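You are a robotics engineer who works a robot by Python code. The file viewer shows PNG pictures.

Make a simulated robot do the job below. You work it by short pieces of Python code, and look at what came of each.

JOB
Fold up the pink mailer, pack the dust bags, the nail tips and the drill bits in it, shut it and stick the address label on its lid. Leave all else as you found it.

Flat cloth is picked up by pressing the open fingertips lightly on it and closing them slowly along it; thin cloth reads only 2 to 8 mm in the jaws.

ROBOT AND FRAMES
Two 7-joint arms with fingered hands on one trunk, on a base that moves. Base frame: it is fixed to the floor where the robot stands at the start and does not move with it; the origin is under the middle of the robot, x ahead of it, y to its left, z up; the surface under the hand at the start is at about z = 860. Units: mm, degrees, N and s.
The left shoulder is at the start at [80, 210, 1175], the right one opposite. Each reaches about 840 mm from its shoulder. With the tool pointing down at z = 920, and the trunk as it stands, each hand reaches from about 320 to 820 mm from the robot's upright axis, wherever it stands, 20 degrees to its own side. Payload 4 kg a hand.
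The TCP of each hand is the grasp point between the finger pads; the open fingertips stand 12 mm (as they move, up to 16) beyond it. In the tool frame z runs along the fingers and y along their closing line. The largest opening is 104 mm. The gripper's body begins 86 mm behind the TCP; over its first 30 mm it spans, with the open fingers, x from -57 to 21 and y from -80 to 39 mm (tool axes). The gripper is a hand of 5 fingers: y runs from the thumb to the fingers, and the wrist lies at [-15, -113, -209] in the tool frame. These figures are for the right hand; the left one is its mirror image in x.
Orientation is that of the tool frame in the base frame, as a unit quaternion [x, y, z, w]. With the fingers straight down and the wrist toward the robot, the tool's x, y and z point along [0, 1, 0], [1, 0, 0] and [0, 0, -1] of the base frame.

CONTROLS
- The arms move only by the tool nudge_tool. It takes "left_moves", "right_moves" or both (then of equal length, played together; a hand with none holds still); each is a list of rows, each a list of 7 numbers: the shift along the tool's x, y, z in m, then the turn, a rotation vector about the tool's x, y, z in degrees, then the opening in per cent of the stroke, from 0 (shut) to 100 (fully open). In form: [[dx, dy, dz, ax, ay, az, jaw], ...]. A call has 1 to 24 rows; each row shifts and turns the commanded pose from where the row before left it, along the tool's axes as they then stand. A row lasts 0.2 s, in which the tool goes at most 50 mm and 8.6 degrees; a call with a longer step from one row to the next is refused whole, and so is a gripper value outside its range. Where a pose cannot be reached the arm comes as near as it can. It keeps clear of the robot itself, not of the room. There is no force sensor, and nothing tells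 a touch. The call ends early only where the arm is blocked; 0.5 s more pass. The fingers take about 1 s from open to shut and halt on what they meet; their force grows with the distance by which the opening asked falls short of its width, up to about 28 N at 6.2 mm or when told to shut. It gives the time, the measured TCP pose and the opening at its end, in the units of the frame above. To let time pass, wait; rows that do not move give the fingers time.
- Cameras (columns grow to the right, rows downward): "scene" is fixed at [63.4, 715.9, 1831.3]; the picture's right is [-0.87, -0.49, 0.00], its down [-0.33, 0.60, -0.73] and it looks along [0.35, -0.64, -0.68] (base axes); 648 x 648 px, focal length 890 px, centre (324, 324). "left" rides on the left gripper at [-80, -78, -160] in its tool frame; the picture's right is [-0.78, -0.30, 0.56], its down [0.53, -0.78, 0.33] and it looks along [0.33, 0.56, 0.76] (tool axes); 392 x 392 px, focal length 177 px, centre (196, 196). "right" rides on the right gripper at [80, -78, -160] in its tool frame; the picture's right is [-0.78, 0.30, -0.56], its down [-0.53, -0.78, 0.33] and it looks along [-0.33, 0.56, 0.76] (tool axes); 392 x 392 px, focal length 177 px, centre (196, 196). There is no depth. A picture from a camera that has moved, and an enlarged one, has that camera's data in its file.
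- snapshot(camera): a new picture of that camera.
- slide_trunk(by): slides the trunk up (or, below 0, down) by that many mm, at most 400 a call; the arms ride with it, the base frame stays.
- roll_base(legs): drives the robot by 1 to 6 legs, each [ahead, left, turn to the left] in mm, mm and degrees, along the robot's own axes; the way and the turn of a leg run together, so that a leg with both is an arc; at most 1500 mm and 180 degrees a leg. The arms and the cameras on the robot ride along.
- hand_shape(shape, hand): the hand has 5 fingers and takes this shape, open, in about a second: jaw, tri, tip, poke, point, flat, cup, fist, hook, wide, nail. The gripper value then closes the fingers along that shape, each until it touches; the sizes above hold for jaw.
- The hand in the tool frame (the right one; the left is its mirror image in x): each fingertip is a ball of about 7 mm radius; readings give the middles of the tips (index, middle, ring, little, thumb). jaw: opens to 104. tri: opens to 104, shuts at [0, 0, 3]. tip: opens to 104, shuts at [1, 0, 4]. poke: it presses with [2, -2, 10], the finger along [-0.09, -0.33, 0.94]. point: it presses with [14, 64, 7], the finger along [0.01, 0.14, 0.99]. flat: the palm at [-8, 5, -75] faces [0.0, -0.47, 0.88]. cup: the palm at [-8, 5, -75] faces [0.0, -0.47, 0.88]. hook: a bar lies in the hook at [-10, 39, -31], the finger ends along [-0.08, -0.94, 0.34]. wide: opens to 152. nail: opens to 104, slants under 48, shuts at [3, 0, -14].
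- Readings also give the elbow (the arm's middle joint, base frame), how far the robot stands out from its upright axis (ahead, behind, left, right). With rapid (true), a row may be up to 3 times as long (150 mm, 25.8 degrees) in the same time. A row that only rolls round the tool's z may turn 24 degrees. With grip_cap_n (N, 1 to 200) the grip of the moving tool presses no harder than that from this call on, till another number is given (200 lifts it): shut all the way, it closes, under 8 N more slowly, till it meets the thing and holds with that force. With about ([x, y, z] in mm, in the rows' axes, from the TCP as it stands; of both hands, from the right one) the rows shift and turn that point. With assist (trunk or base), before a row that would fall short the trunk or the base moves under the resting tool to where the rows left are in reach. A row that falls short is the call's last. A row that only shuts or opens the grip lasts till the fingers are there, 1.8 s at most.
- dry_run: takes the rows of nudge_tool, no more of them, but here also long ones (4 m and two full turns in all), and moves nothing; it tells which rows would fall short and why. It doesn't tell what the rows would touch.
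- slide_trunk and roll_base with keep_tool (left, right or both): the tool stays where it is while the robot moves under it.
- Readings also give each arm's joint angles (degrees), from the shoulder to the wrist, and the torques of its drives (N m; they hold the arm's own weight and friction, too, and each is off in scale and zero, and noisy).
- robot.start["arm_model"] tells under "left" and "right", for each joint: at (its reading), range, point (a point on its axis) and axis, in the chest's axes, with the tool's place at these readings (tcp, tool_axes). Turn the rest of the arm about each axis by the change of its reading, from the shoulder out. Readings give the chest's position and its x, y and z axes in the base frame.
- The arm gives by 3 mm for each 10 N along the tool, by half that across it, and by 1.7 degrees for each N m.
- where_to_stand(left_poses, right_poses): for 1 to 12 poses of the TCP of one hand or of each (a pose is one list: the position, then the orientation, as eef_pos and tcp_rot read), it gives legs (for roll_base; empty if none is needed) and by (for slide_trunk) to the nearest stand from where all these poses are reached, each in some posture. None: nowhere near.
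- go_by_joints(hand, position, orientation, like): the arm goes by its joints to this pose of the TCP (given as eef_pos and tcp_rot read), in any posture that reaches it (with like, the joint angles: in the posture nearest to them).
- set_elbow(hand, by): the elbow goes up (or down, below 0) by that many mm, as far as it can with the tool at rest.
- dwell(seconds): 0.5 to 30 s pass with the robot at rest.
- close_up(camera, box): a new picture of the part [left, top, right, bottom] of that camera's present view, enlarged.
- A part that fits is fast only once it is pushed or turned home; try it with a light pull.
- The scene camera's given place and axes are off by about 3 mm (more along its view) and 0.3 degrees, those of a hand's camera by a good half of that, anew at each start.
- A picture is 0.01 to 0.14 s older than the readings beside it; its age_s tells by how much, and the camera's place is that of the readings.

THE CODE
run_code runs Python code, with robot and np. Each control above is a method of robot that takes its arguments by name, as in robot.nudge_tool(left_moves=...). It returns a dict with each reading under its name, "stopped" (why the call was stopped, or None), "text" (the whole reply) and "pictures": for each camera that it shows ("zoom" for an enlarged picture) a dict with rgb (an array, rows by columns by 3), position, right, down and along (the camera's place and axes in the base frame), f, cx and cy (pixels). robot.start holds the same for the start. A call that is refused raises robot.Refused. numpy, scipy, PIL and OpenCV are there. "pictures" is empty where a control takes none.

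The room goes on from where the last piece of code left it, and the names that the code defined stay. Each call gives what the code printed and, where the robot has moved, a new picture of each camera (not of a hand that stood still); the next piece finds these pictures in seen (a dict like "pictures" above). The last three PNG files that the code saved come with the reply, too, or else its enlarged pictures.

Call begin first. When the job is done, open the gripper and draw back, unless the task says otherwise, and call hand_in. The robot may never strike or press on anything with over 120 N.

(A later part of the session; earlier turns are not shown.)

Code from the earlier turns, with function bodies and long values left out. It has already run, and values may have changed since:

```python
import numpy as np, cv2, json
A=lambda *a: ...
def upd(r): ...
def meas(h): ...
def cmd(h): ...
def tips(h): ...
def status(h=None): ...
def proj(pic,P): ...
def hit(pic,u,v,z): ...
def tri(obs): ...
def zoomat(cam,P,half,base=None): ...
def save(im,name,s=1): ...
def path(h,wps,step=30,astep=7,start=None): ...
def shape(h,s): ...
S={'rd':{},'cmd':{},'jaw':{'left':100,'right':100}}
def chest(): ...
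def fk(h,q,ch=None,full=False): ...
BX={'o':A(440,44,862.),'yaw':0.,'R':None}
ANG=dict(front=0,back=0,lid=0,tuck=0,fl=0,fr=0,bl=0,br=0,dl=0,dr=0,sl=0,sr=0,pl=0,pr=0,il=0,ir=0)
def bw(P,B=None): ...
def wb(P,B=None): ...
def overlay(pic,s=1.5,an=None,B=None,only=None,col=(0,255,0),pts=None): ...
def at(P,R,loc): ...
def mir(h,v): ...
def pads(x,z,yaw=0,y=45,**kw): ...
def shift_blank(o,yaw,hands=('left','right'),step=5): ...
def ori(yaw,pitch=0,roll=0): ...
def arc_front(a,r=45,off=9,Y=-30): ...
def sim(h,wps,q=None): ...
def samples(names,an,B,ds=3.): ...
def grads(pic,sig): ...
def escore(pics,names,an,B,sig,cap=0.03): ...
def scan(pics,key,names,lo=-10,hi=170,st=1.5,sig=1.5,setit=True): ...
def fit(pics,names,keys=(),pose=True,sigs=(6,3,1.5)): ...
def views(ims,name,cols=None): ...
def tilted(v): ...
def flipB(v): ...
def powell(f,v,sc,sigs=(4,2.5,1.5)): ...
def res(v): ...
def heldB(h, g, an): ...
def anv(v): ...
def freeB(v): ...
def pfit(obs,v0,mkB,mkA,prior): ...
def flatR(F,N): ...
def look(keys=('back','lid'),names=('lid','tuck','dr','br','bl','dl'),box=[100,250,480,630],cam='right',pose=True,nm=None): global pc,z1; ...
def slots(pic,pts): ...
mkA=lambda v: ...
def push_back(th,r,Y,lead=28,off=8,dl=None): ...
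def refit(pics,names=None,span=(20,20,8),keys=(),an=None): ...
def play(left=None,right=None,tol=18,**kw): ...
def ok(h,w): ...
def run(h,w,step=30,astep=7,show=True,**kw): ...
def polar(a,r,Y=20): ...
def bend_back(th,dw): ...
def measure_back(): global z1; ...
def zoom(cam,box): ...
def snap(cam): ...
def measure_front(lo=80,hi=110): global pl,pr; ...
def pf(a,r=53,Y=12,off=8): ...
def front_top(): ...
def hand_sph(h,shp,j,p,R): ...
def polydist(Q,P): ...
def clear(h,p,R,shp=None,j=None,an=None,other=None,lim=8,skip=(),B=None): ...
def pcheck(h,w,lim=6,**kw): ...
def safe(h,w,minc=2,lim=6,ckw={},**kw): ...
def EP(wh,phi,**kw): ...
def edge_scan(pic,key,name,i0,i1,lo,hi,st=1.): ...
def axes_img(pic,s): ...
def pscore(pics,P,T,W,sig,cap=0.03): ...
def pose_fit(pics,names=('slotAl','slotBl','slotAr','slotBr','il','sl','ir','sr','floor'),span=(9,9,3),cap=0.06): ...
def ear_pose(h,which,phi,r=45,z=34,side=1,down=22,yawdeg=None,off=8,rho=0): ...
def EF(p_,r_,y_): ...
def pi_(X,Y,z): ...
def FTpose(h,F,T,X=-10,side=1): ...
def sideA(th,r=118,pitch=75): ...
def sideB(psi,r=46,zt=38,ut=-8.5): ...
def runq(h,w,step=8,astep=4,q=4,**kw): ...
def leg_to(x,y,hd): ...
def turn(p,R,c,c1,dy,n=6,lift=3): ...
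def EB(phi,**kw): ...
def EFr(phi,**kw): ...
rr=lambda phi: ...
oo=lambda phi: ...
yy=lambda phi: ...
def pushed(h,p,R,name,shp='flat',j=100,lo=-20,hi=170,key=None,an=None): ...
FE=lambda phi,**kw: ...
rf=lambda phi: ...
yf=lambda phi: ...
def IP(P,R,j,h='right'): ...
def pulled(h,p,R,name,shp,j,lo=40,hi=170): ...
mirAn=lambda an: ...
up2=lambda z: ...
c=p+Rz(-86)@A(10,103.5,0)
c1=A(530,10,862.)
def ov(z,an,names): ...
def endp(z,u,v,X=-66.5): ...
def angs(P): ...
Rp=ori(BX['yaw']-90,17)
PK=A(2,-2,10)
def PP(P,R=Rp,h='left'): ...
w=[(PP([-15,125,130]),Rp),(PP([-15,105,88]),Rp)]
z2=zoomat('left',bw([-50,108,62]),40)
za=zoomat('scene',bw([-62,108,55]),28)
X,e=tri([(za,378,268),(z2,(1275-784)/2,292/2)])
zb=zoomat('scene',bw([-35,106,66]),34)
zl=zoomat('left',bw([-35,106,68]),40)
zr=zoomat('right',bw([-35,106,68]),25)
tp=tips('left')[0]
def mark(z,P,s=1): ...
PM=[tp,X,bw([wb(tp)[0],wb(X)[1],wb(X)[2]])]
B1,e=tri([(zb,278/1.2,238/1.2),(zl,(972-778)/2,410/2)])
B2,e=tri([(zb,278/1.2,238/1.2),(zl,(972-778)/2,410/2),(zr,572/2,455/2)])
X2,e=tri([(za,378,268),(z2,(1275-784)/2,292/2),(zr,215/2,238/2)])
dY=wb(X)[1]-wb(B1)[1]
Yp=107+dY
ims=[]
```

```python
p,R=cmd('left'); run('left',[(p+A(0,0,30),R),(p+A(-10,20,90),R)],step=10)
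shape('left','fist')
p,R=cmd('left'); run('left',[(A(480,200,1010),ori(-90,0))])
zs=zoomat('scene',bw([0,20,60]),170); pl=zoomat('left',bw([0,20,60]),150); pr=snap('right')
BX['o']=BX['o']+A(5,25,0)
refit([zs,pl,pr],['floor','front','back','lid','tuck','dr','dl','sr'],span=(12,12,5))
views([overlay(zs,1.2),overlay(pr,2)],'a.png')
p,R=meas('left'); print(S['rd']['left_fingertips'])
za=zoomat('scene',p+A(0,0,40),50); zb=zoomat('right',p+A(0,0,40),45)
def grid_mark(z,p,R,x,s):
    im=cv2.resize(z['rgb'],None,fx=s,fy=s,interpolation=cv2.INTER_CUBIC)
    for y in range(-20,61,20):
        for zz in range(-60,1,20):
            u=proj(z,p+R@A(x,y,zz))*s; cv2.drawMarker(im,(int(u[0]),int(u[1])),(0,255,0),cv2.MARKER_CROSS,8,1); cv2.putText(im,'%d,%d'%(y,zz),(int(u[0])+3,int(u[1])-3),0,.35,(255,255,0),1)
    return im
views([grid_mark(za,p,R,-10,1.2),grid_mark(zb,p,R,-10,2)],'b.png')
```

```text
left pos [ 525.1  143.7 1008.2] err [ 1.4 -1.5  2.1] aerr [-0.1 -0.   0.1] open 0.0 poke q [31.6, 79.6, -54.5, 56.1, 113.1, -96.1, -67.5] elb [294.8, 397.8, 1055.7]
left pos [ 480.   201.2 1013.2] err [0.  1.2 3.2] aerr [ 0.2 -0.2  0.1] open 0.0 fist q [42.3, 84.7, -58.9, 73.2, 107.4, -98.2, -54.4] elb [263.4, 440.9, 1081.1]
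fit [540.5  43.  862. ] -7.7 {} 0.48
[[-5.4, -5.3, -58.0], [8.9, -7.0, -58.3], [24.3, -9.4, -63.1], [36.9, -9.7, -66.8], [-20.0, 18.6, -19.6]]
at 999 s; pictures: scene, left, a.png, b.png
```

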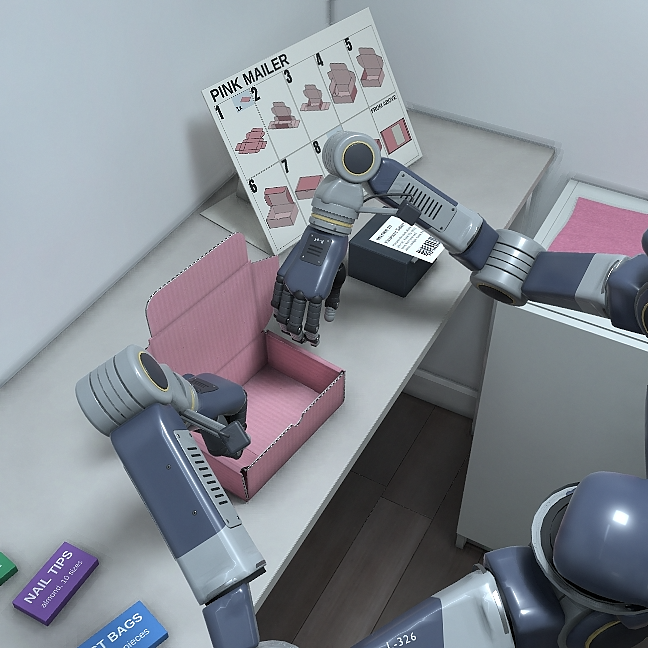

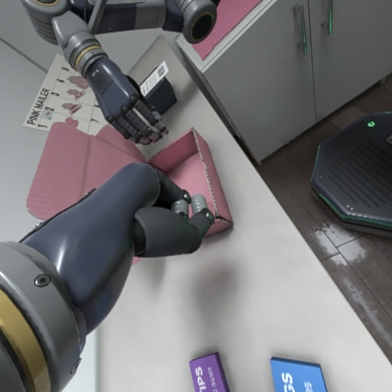

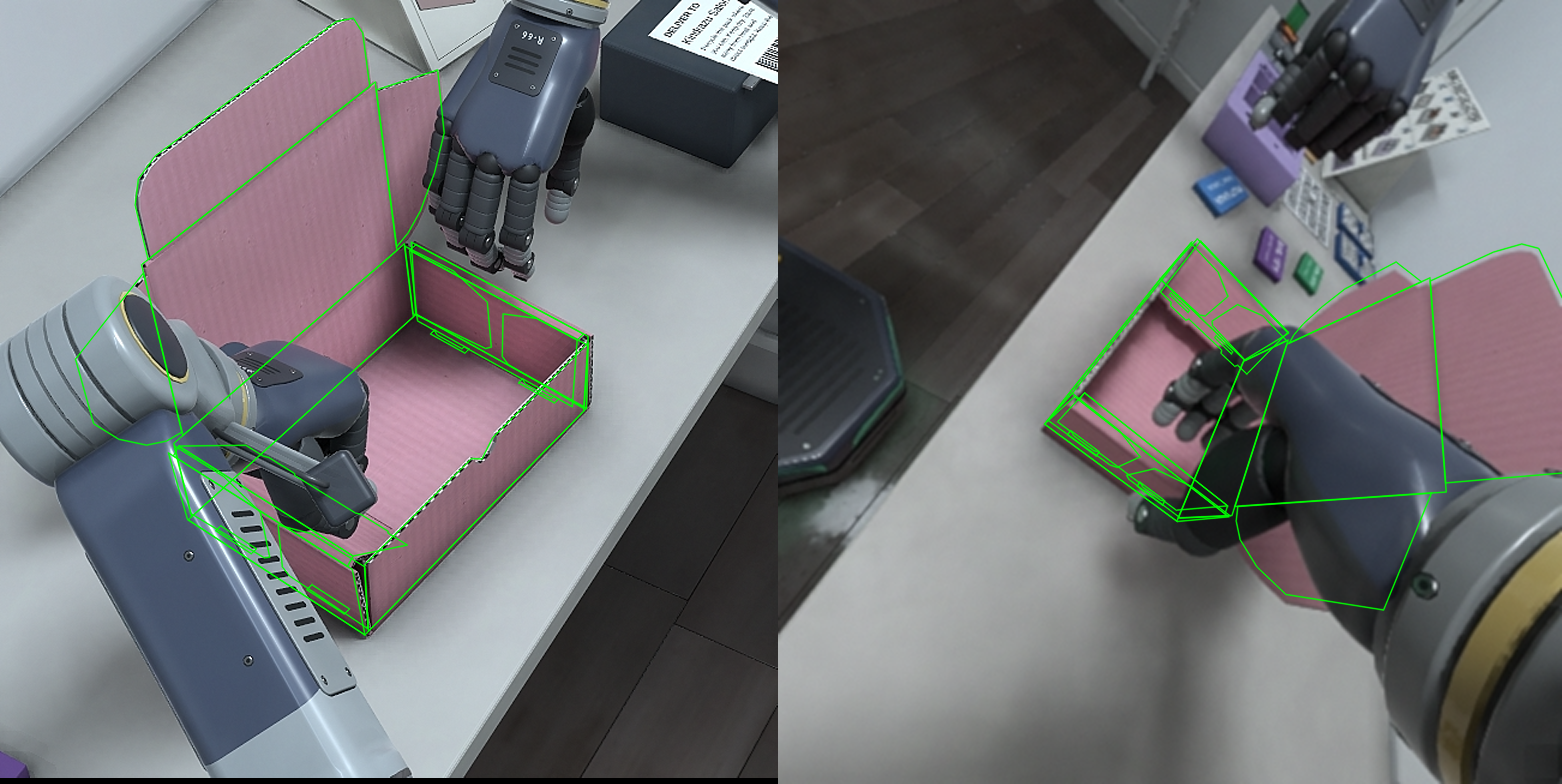

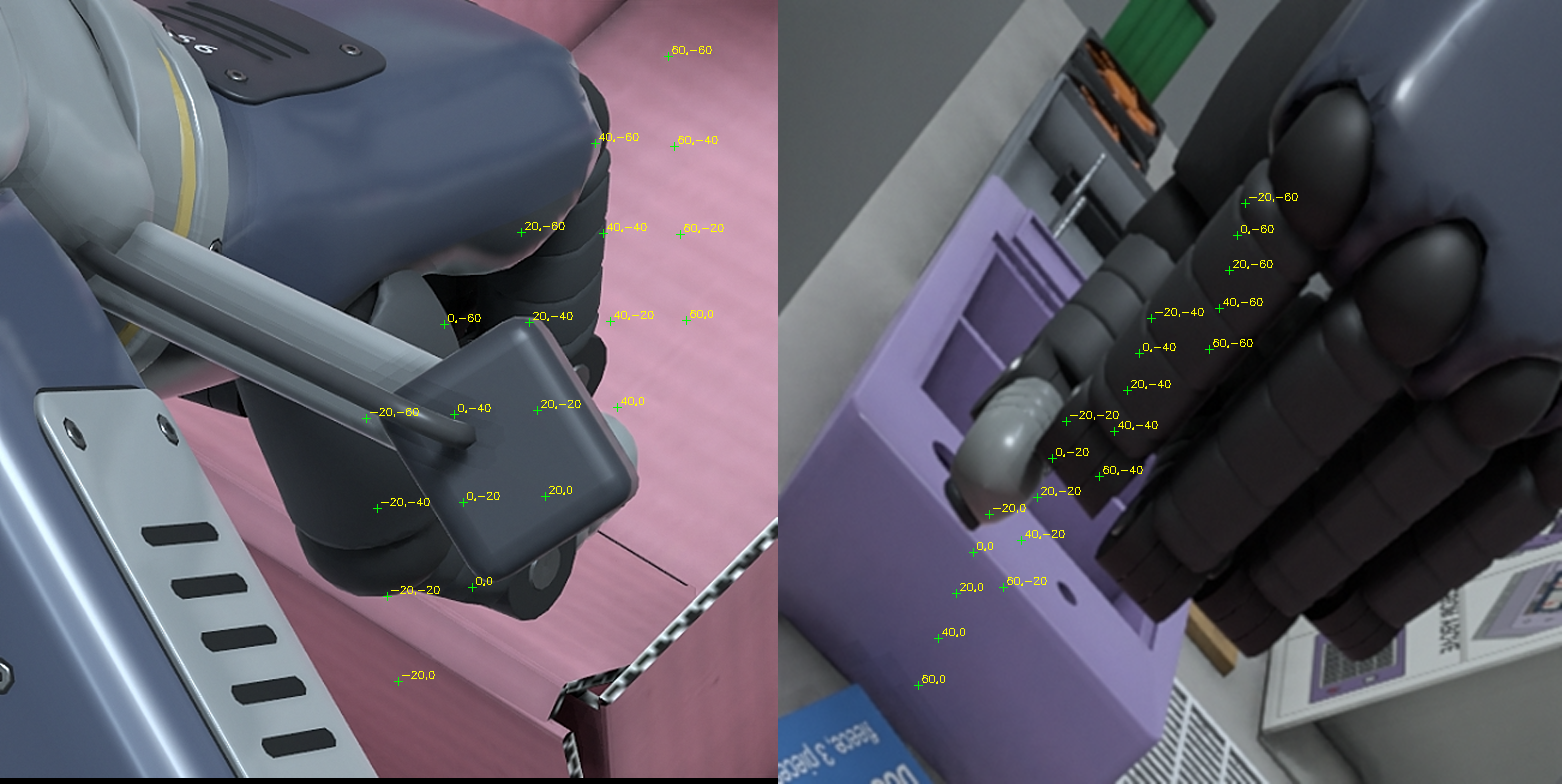

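```python
Rg=ori(BX['yaw']+96,0); g=bw([-10,-104,35])
safe('right',[(g+A(0,0,70),Rg,32.),(g,Rg,32.)],step=15,minc=0)
play(right=[(g,Rg,0.)]*2,grip_cap_n=12)
p,R=cmd('right'); c=BX['o'].copy(); c1=A(535,20,862.)
w=turn(p,R,c,c1,6,n=3,lift=2.5); run('right',[(p+A(0,0,2.5),R)]+w+[(w[-1][0]-A(0,0,3),w[-1][1])],step=8,astep=3)
shape('left','poke')
BX.update(o=c1.copy(),yaw=-2)
zs=zoomat('scene',bw([0,20,60]),170); pl=zoomat('left',bw([0,20,60]),150); pr=snap('right')
refit([zs,pl,pr],['floor','front','back','lid','tuck','dr','dl','sr'],span=(9,9,5))
Rp=ori(BX['yaw']-90,17)
def PP(P,R=None,h='left'):
    R=Rp if R is None else R
    return at(bw(P),R,mir(h,PK))
safe('left',[(PP([-20,125,120]),Rp),(PP([-20,107,76]),Rp)])
zb=zoomat('scene',bw([-38,106,66]),34); zl=zoomat('left',bw([-38,106,68]),45)
views([cv2.resize(zb['rgb'],None,fx=1.2,fy=1.2,interpolation=cv2.INTER_CUBIC),up2(zl)],'a.png')
```

```text
Traceback (most recent call last):
  File "code159", line 2, in <module>
    safe('right',[(g+A(0,0,70),Rg,32.),(g,Rg,32.)],step=15,minc=0)
    ~~~~^^^^^^^^^^^^^^^^^^^^^^^^^^^^^^^^^^^^^^^^^^^^^^^^^^^^^^^^^^
  File "code82", line 11, in safe
    if pcheck(h,w,lim=lim,**ckw)<minc: raise RuntimeError('clearance')
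       ~~~~~~^^^^^^^^^^^^^^^^^^^
  File "code82", line 4, in pcheck
    for t in clear(h,p,R,j=j,lim=lim,**kw).split():
             ~~~~~^^^^^^^^^^^^^^^^^^^^^^^^
KeyError: 'fist'
at 999 s; pictures: none, as the robot has not moved
```

```python
shape('left','poke')
Rg=ori(BX['yaw']+96,0); g=bw([-10,-104,35])
safe('right',[(g+A(0,0,70),Rg,32.),(g,Rg,32.)],step=15,minc=0)
play(right=[(g,Rg,0.)]*2,grip_cap_n=12)
p,R=cmd('right'); c=BX['o'].copy(); c1=A(535,20,862.)
w=turn(p,R,c,c1,6,n=3,lift=2.5); run('right',[(p+A(0,0,2.5),R)]+w+[(w[-1][0]-A(0,0,3),w[-1][1])],step=8,astep=3)
BX.update(o=c1.copy(),yaw=-2)
zs=zoomat('scene',bw([0,20,60]),170); pl=zoomat('left',bw([0,20,60]),150); pr=snap('right')
refit([zs,pl,pr],['floor','front','back','lid','tuck','dr','dl','sr'],span=(9,9,5))
Rp=ori(BX['yaw']-90,17)
def PP(P,R=None,h='left'):
    R=Rp if R is None else R
    return at(bw(P),R,mir(h,PK))
safe('left',[(PP([-20,125,120]),Rp),(PP([-20,107,76]),Rp)])
zb=zoomat('scene',bw([-38,106,66]),34); zl=zoomat('left',bw([-38,106,68]),45)
views([cv2.resize(zb['rgb'],None,fx=1.2,fy=1.2,interpolation=cv2.INTER_CUBIC),up2(zl)],'a.png')
```

```text
right pos [518.8 -60.1 894.8] err [ 2.1 -1.3 -2.2] aerr [ 0.1 -0.1 -0. ] open 31.9 jaw q [19.9, 60.3, -40.2, 69.9, 72.3, -97.4, -54.7] elb [289.2, -289.1, 957.2]
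right pos [522.  -83.8 898.3] err [ 0.1 -0.1  1.8] aerr [ 0.2  0.2 -0.3] open 3.3 jaw q [21.4, 62.5, -40.5, 64.9, 75.7, -100.7, -63.4] elb [293.7, -297.6, 968.9]
fit [543.   17.8 862. ] -5.0 {} 0.46
left pos [538.8 125.5 950.4] err [ 4.3 -1.5  2.3] aerr [ 0.1 -0.3 -0. ] open 0.0 poke q [29.9, 73.9, -57.3, 55.3, 109.7, -90.6, -71.6] elb [293.3, 385.5, 1027.9]
at 1007 s; pictures: scene, right, left, a.png
```

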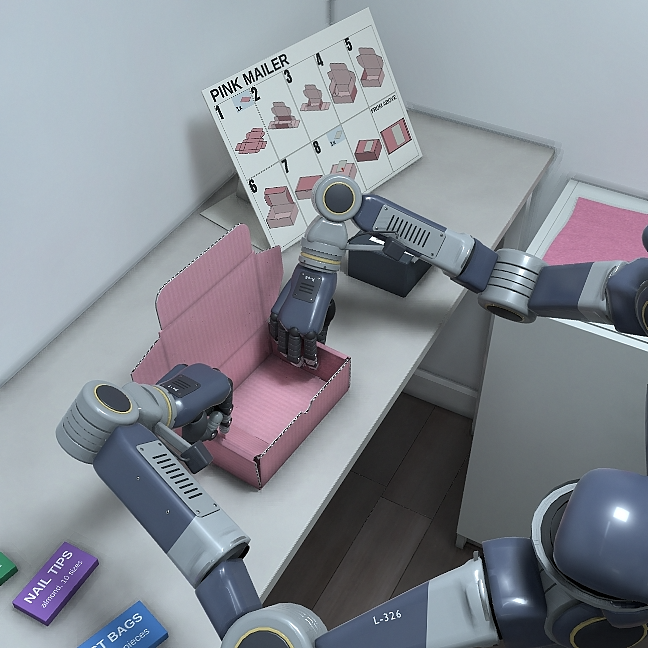

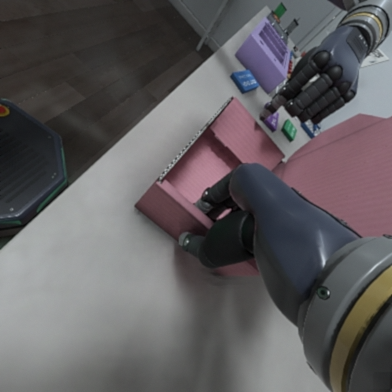

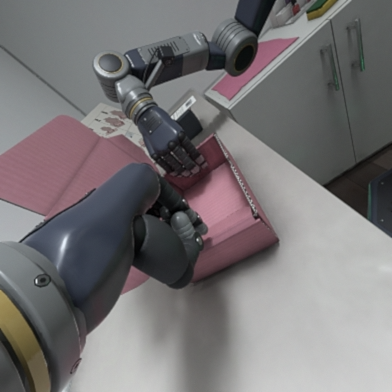

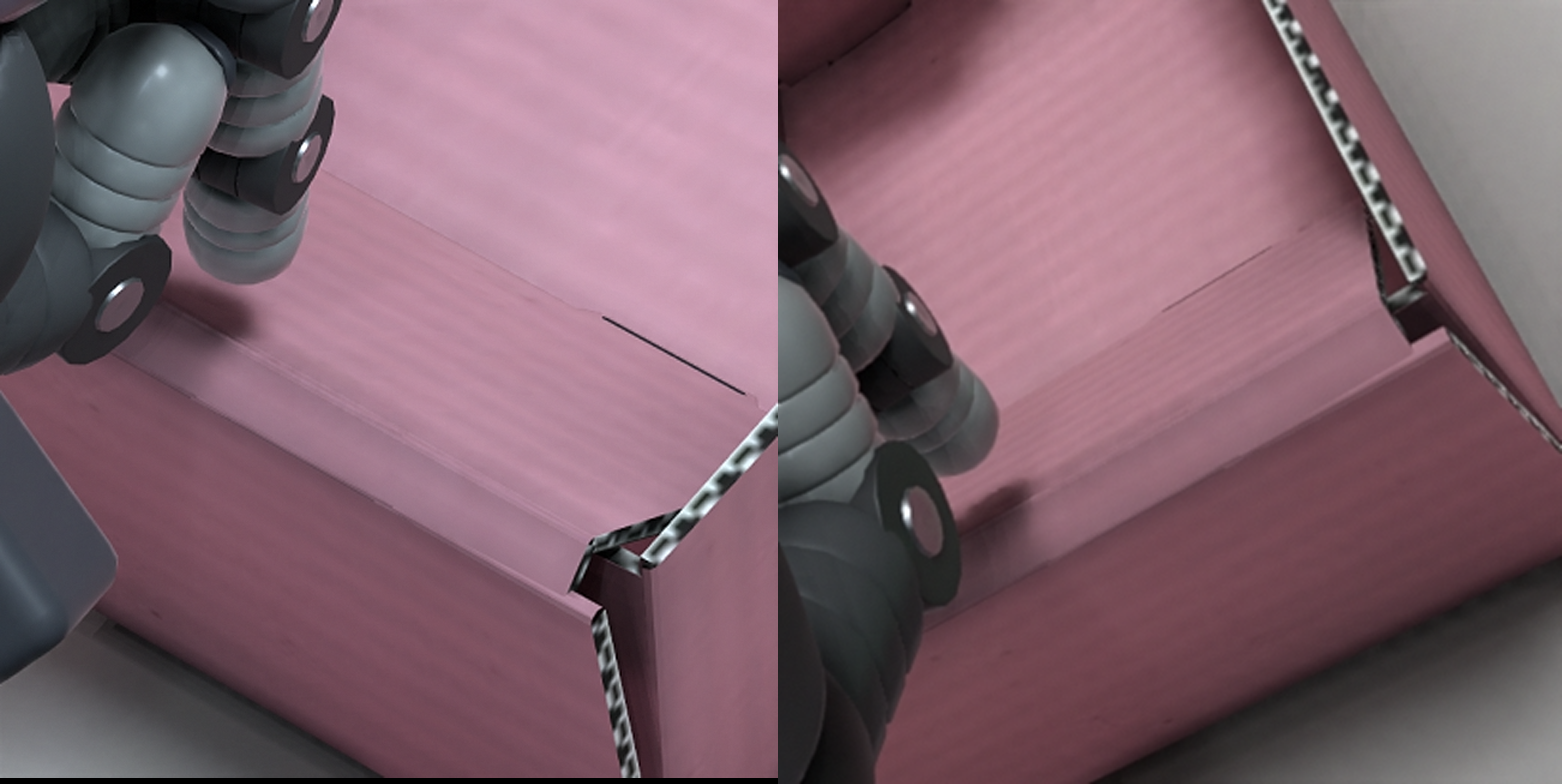

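```python
def sp(z,pts,s=1.):
    return angs([endp(z,u/s,v/s,X) for (u,v),X in zip(pts,(-70.5,-70.5,-66.5,-66.5,-66.5))])
print(sp(zb,[(632,775),(598,615),(574,588),(592,548),(668,520)],1.2))
Xc,e=tri([(zb,592/1.2,544/1.2),(zl,(1384-778)/2,300/2)]); print(wb(Xc).round(1),e)
B1,e=tri([(zb,243/1.2,226/1.2),(zl,(945-778)/2,422/2)]); print(wb(B1).round(1),e)
# crest line direction from the scene picture
Xd=hit(zb,215/1.2,335/1.2,Xc[2]); print(wb(Xd).round(1))
```

```text
(array([  84.,  130.,  137., -146.]), array([33.5,  1.4,  5. , 16.2]), [[108.3, 23.0], [111.8, 56.3], [110.9, 57.4], [107.3, 60.8], [93.8, 51.7]])
[-66.6 107.1  63. ] [1.009660511428718, 1.009660511428715]
[-16.5 106.9  85.2] [2.0190903385531125, 2.0190903385533403]
[-13.2 108.3  63. ]
at 1007 s; pictures: none, as the robot has not moved
```

```python
ims=[]
for Y_,z_ in ((107.5,63),(109,57),(112,53)):
    run('left',[(PP([-20,Y_,z_]),Rp)],step=2); print(wb(tips('left')[0]).round(1),S['rd']['left_joint torques'][1])
    z=zoomat('scene',bw([-42,108,62]),30); ims.append(cv2.resize(z['rgb'],None,fx=.8,fy=.8,interpolation=cv2.INTER_AREA))
views(ims,'a.png')
```

```text
left pos [537.6 126.4 939.4] err [ 3.1 -1.1  4.3] aerr [-0.2 -0.4  0.1] open 0.0 poke q [30.3, 72.4, -57.5, 55.8, 108.9, -90.1, -72.6] elb [287.4, 387.5, 1021.6]
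[-16.4 105.9  75.1] 12.23
left pos [535.1 125.7 937.2] err [ 0.4 -3.3  8.1] aerr [-0.4 -0.5  0. ] open 0.0 poke q [30.3, 72.1, -57.4, 55.5, 108.9, -90.0, -73.1] elb [289.3, 383.6, 1018.8]
[-18.9 105.   72.9] 8.74
left pos [535.3 128.6 935.2] err [ 0.4 -3.4 10.1] aerr [-0.8 -0.5 -0.1] open 0.0 poke q [30.5, 71.8, -57.2, 55.3, 108.9, -90.2, -73.7] elb [286.2, 383.3, 1020.4]
[-19.3 106.   70.7] 7.88
at 1011 s; pictures: scene, left, a.png
```

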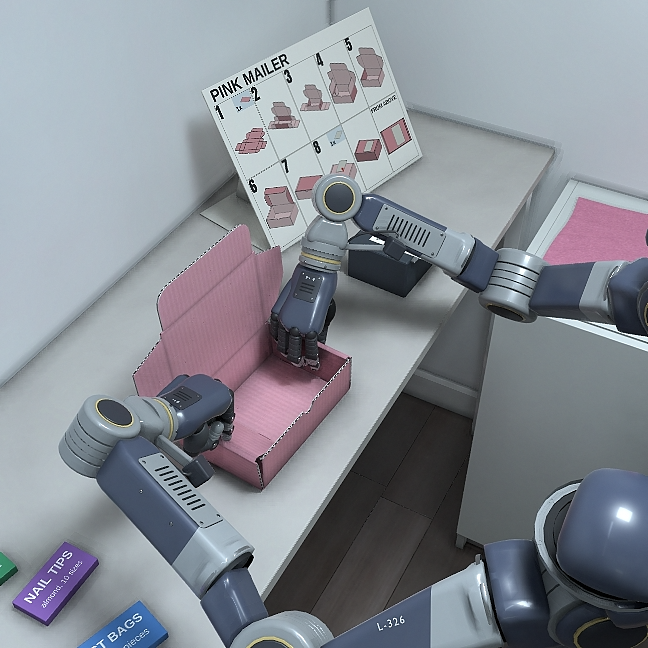

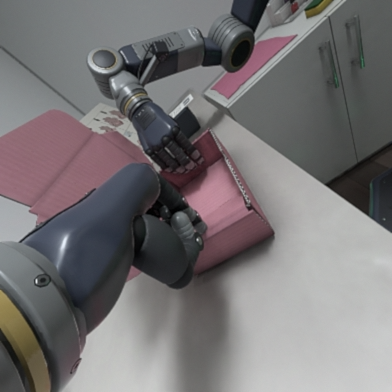

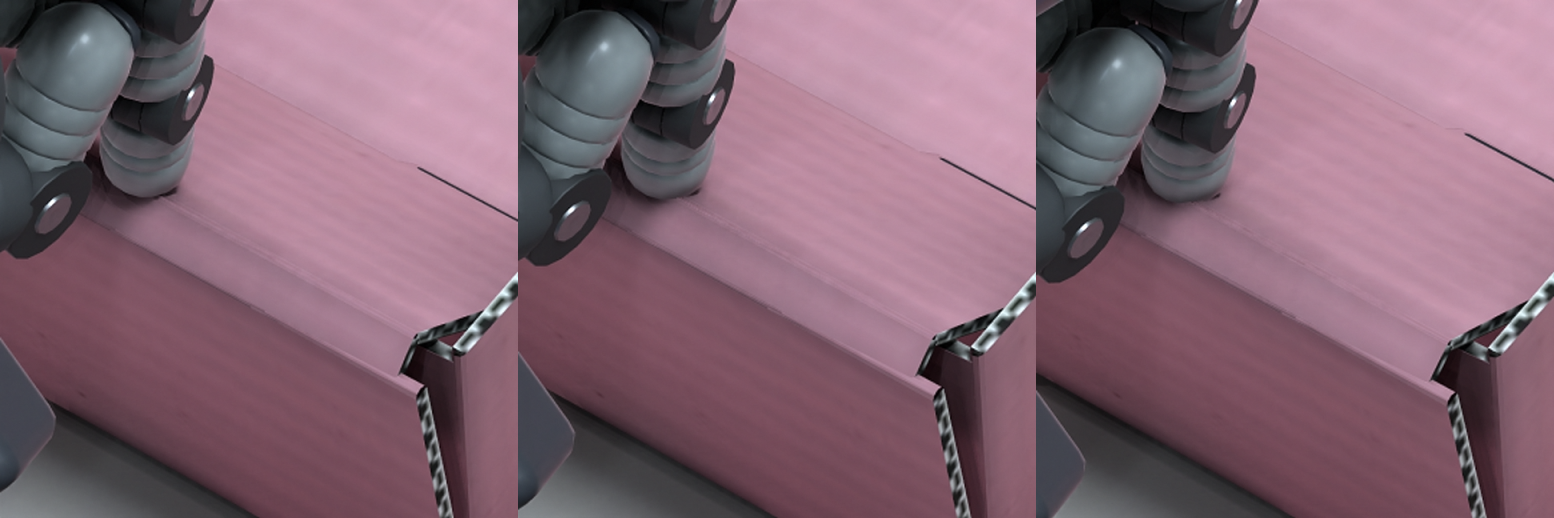

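```python
ims=[]
for Y_,z_ in ((115,50),(118,47),(120,44)):
    run('left',[(PP([-20,Y_,z_]),Rp)],step=2); print(wb(tips('left')[0]).round(1),S['rd']['left_joint torques'][1])
    z=zoomat('scene',bw([-45,110,62]),30); ims.append(cv2.resize(z['rgb'],None,fx=.8,fy=.8,interpolation=cv2.INTER_AREA))
views(ims,'a.png'); save(z,'b.png',1.5)
```

```text
left pos [535.1 129.4 935.9] err [-0.1 -5.6 13.8] aerr [-1.  -0.6 -0.1] open 0.0 poke q [30.4, 71.7, -57.1, 54.8, 109.0, -90.4, -74.2] elb [288.3, 387.6, 1017.1]
[-19.6 106.7  71.4] 6.59
left pos [537.  131.1 937. ] err [ 1.5 -6.8 17.9] aerr [-1.2 -0.7 -0.2] open 0.0 poke q [30.6, 71.6, -56.9, 54.4, 109.2, -90.7, -74.7] elb [286.3, 385.4, 1018.1]
clock: 1013.3
left_eef_pos: [537.0, 131.1, 937.0]
left_tcp_rot: [0.986, -0.046, 0.0, 0.158]
left_opening: 0.0
left_shape: poke
left_fingertips: [[-2.2, 3.7, 4.2], [8.8, -4.2, -46.7], [25.2, -7.3, -54.1], [37.3, -9.3, -61.5], [-6.0, -2.6, -41.1]]
left_joint angles: [30.6, 71.6, -56.9, 54.4, 109.2, -9
Traceback (most recent call last):
  File "code163", line 3, in <module>
    run('left',[(PP([-20,Y_,z_]),Rp)],step=2); print(wb(tips('left')[0]).round(1),S['rd']['left_joint torques'][1])
    ~~~^^^^^^^^^^^^^^^^^^^^^^^^^^^^^^^^^^^^^^
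  File "code68", line 18, in run
    r=play(**{h:path(h,w,step,astep)},**kw)
  File "code68", line 11, in play
    status(k); print(r['text'][:300]); sync(k); raise RuntimeError('off aim '+k)
                                                ^^^^^^^^^^^^^^^^^^^^^^^^^^^^^^^^
RuntimeError: off aim left
at 1013 s; pictures: scene, left, 1134_zoom.png
```

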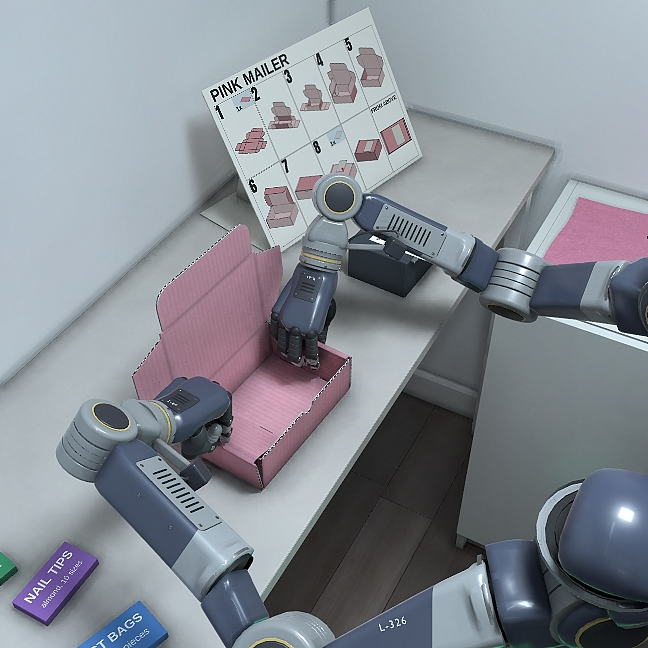

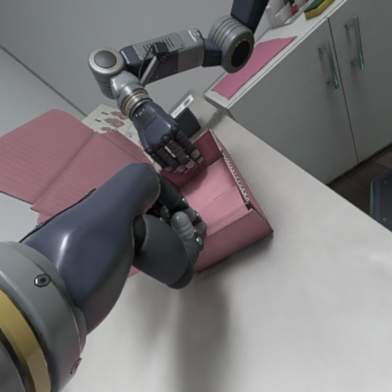

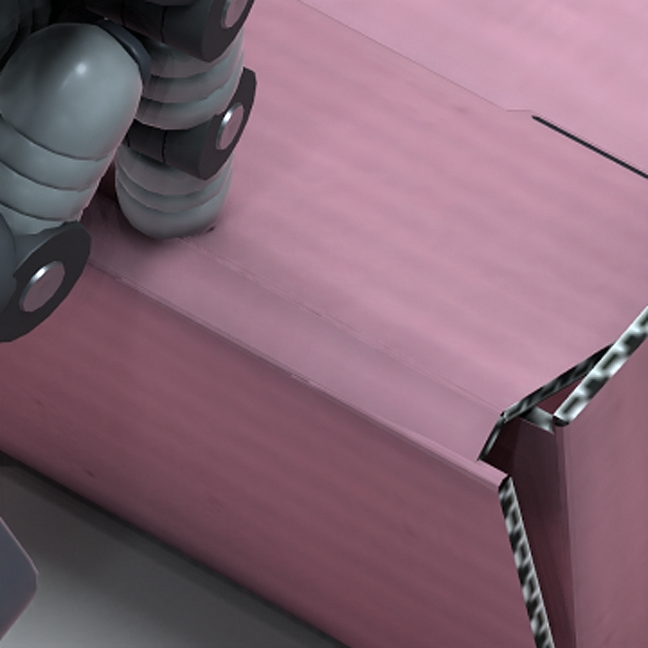

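```python
S['cmd']['left']=[PP([-20,118,47]),Rp.copy()]
upd(robot.dwell(seconds=2)); status('left'); print(S['rd']['left_joint torques'])
z=zoomat('scene',bw([-58,112,55]),24); save(z,'a.png',1.5)
zl=zoomat('left',bw([-38,108,68]),45); save(zl,'b.png',2)
```

```text
left pos [535.3 131.6 936.7] err [-0.2 -6.3 17.6] aerr [-1.3 -0.6  0. ] open 0.0 poke q [30.5, 71.6, -56.9, 54.3, 109.2, -90.7, -74.5] elb [288.0, 383.2, 1016.1]
[5.08, 5.35, -3.89, -2.73, -5.19, -1.47, -0.34]
at 1015 s; pictures: scene, a.png, b.png
```

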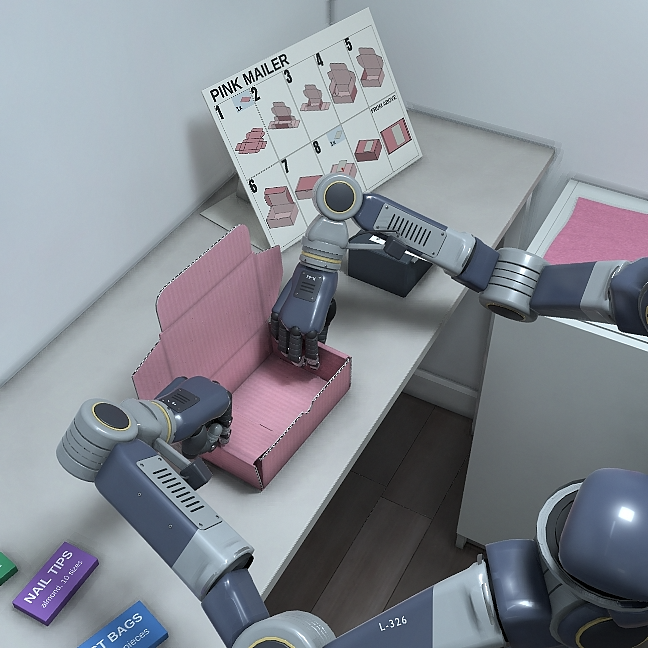

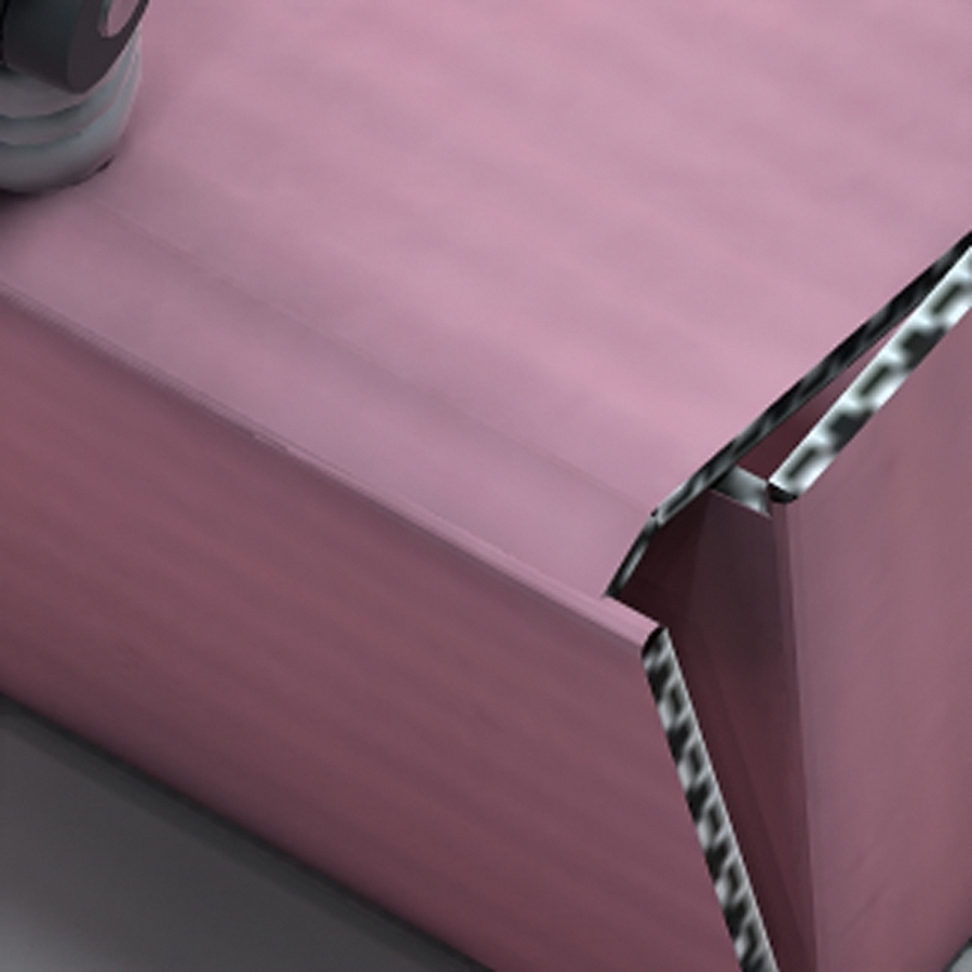

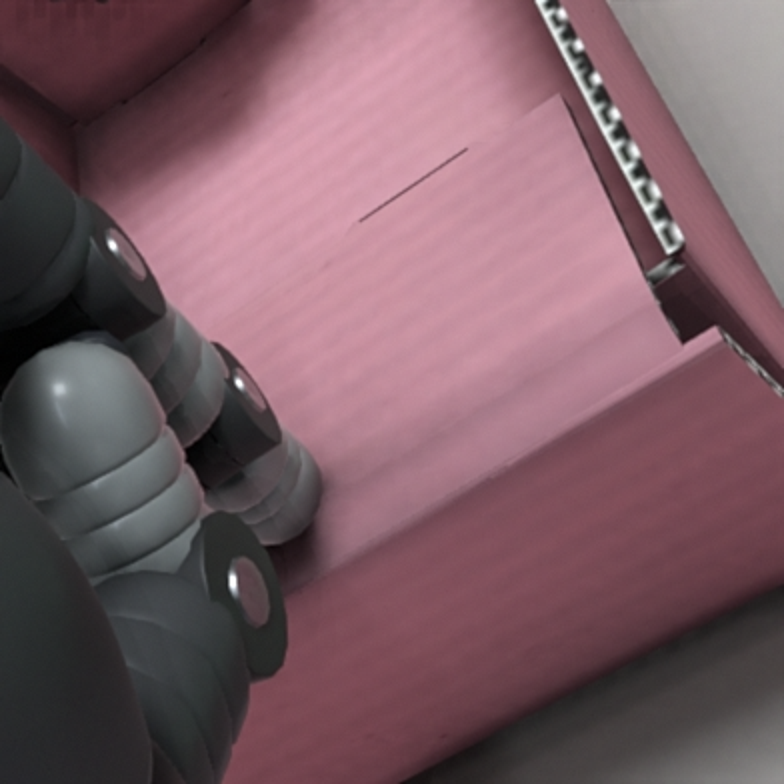

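```python
print(sp(z,[(757,970),(655,642),(613,592),(660,520),(965,243)],1.5))
def Fext(h,tau0=None):
    q=A(S['rd'][h+'_joint angles']); P,RR,pts,axs=fk(h,q,full=True); J=np.cross(axs,P-pts)/1000
    return J
J=Fext('left'); t0=A([0.67, 13.0, 4.35, 3.12, 0.86, 0.27, 0.14]); t1=A(S['rd']['left_joint torques'])
print(np.linalg.lstsq(J,t0-t1,rcond=None)[0])
```

```text
(array([  80.,  127.,  159., -171.]), array([43.2,  1.6,  5.5, 32.7]), [[105.0, 6.2], [112.4, 48.7], [111.4, 50.0], [106.3, 52.0], [74.0, 46.8]])
[-1.58 -9.54 25.74]
at 1015 s; pictures: none, as the robot has not moved
```

```python
ims=[]
for Y_,z_ in ((121,44),(123,41)):
    play(left=path('left',[(PP([-20,Y_,z_]),Rp)],2,7),tol=32); upd(robot.dwell(seconds=1)); status('left')
    print(np.linalg.lstsq(Fext('left'),t0-A(S['rd']['left_joint torques']),rcond=None)[0].round(0))
    z=zoomat('scene',bw([-50,114,55]),30); ims.append(z['rgb'])
views(ims,'a.png')
```

```text
left pos [536.4 131.3 936.7] err [ 0.7 -9.6 20.6] aerr [-1.6 -0.6  0. ] open 0.0 poke q [30.4, 71.6, -56.7, 53.7, 109.3, -90.9, -75.0] elb [284.2, 383.7, 1017.2]
[-5. -9. 31.]
left pos [536.3 131.2 935.3] err [  0.4 -11.7  22.2] aerr [-1.9 -0.5  0. ] open 0.0 poke q [30.6, 71.3, -56.5, 53.6, 109.5, -91.0, -75.4] elb [285.3, 385.5, 1013.5]
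[ -3. -12.  33.]
at 1019 s; pictures: scene, a.png
```

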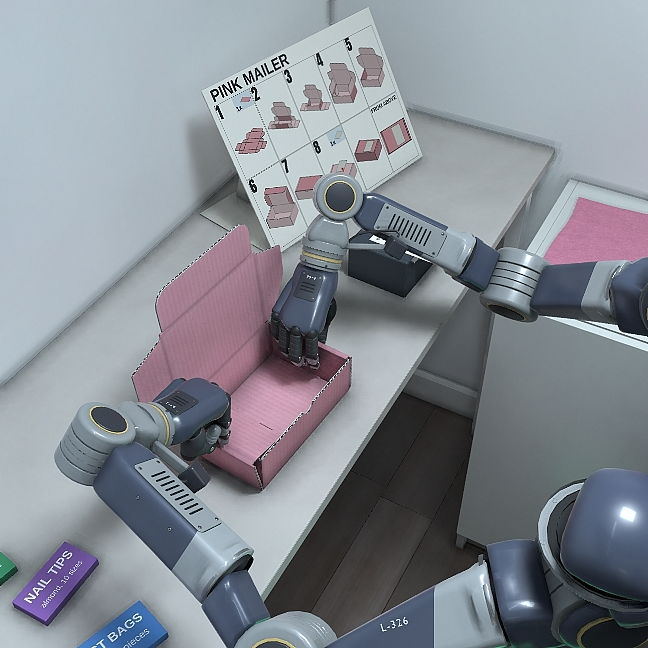

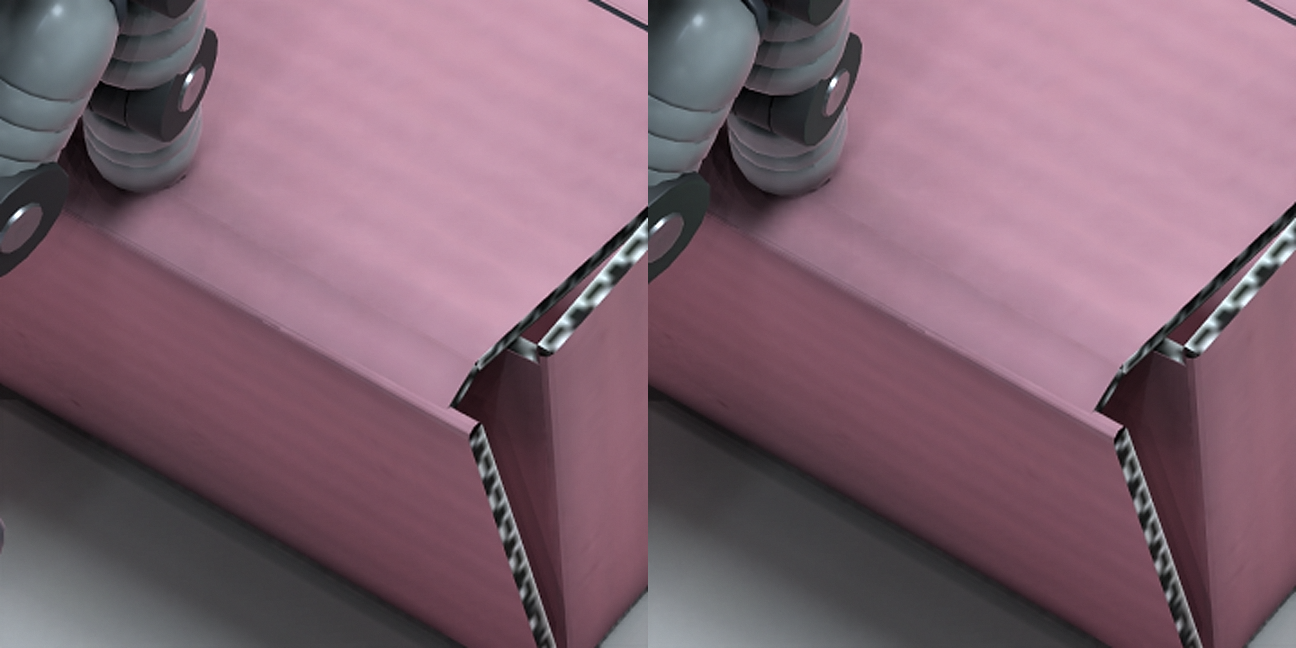

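```python
play(left=path('left',[(PP([-20,113,58]),Rp),(PP([-20,112,66]),Rp),(PP([-20,110,78]),Rp)],3,7),tol=32); upd(robot.dwell(seconds=1.5)); status('left')
zs=zoomat('scene',bw([0,20,60]),170); pl=snap('left'); pr=snap('right')
ANG.update(sl=84,pl=56,il=42)
refit([zs,pl,pr],['floor','front','back','lid','tuck','dr','dl','sr'],span=(6,6,3))
zb=zoomat('scene',bw([-42,108,60]),34); zl=zoomat('left',bw([-38,106,68]),45)
views([cv2.resize(zb['rgb'],None,fx=1.2,fy=1.2,interpolation=cv2.INTER_CUBIC),up2(zl)],'a.png'); save(overlay(zs,1.3),'b.png')
```

```text
left pos [536.2 127.5 950.8] err [ 1.4 -2.5  0.7] aerr [-0.  -0.   0.2] open 0.0 poke q [30.3, 74.0, -57.1, 55.5, 109.8, -91.0, -71.3] elb [293.5, 387.9, 1027.2]
fit [539.   17.7 862. ] -3.0 {} 0.46
at 1024 s; pictures: scene, left, a.png, b.png
```

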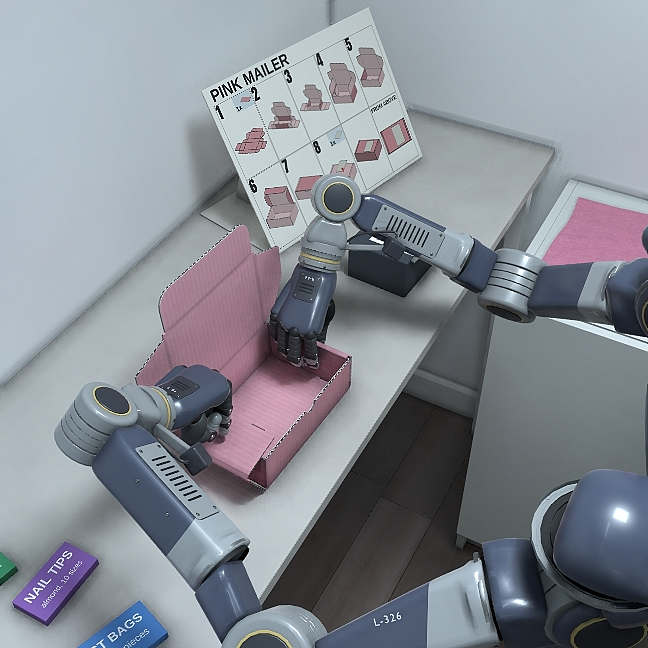

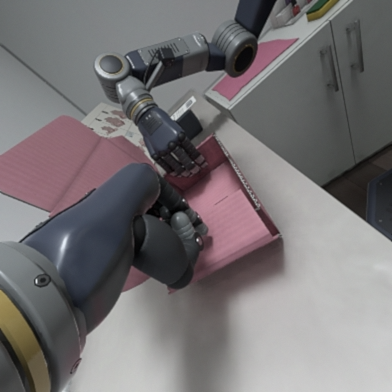

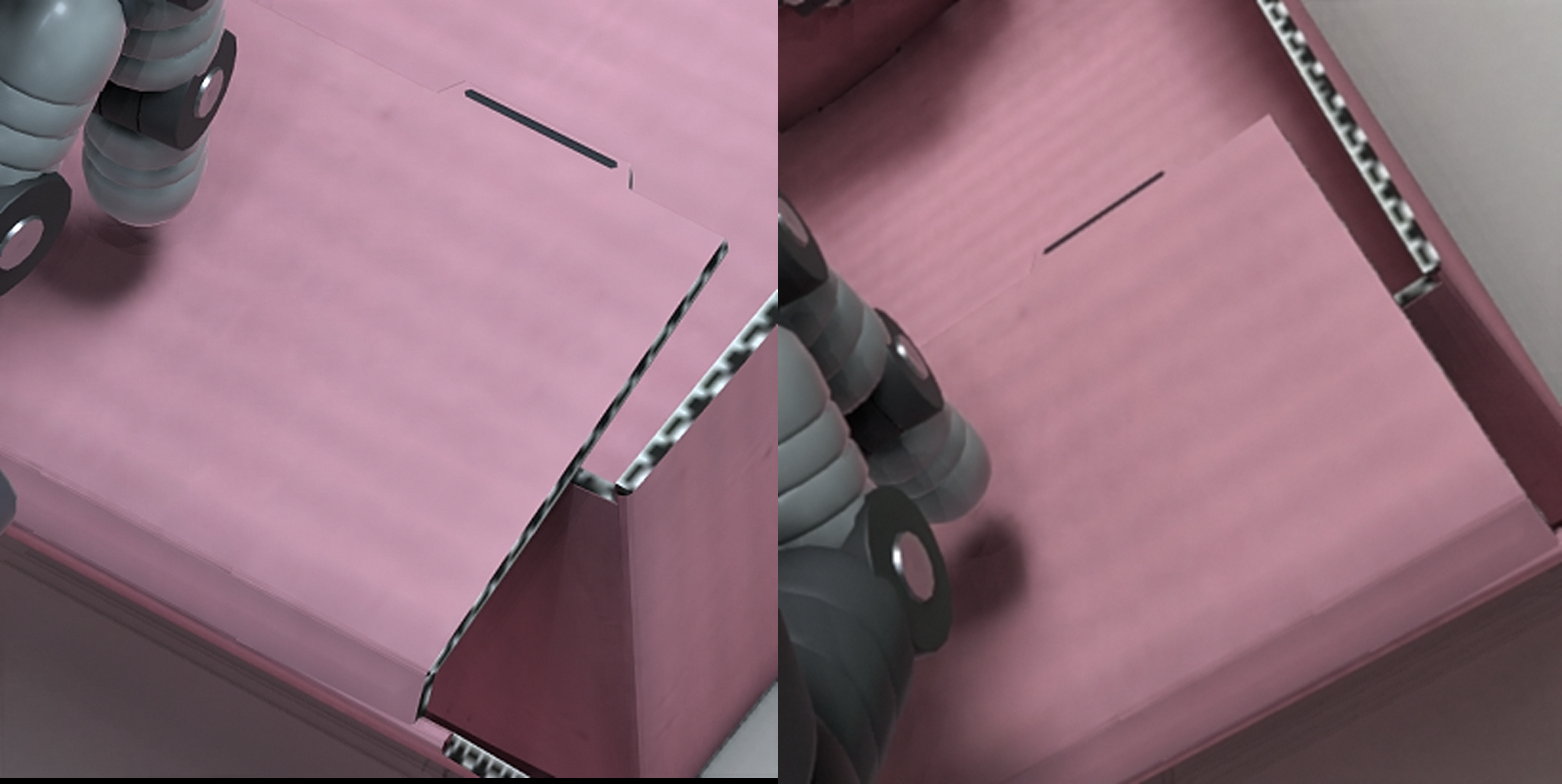

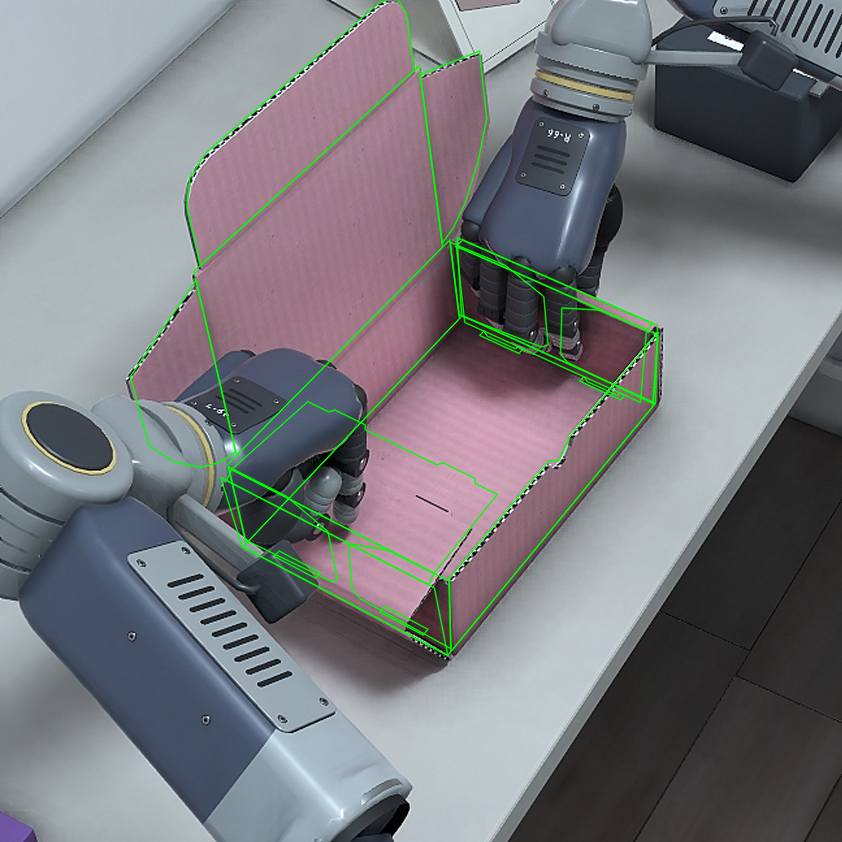

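```python
zc=zoomat('scene',bw([-66,122,35]),30); save(zc,'a.png',1.5)
Xa,e=tri([(zb,724/1.2,243/1.2),(zl,(1270-778)/2,117/2)]); print(wb(Xa).round(1),e)
Xb,e=tri([(zb,428/1.2,675/1.2),(zl,(1524-778)/2,497/2)]); print(wb(Xb).round(1),e)
Xf,e=tri([(zb,620/1.2,490/1.2),(zl,(1436-778)/2,268/2)]); print(wb(Xf).round(1),e)
print(sp(zb,[(520,775),(452,745),(420,718),(430,677),(724,247)],1.2))
```

```text
[-65.8  75.3  69.9] [0.414411530081609, 0.4144115300815493]
[-67.8 136.8  59.1] [0.058376228085924096, 0.05837622808601367]
[-73.2 106.9  63.5] [0.056955959171796064, 0.05695595917171759]
(array([ 58.,  83., 117., 166.]), array([21.8,  2.4,  5.3, 60.4]), [[125.6, 30.1], [137.0, 48.6], [137.3, 51.0], [134.9, 55.8], [76.1, 69.9]])
at 1024 s; pictures: a.png
```

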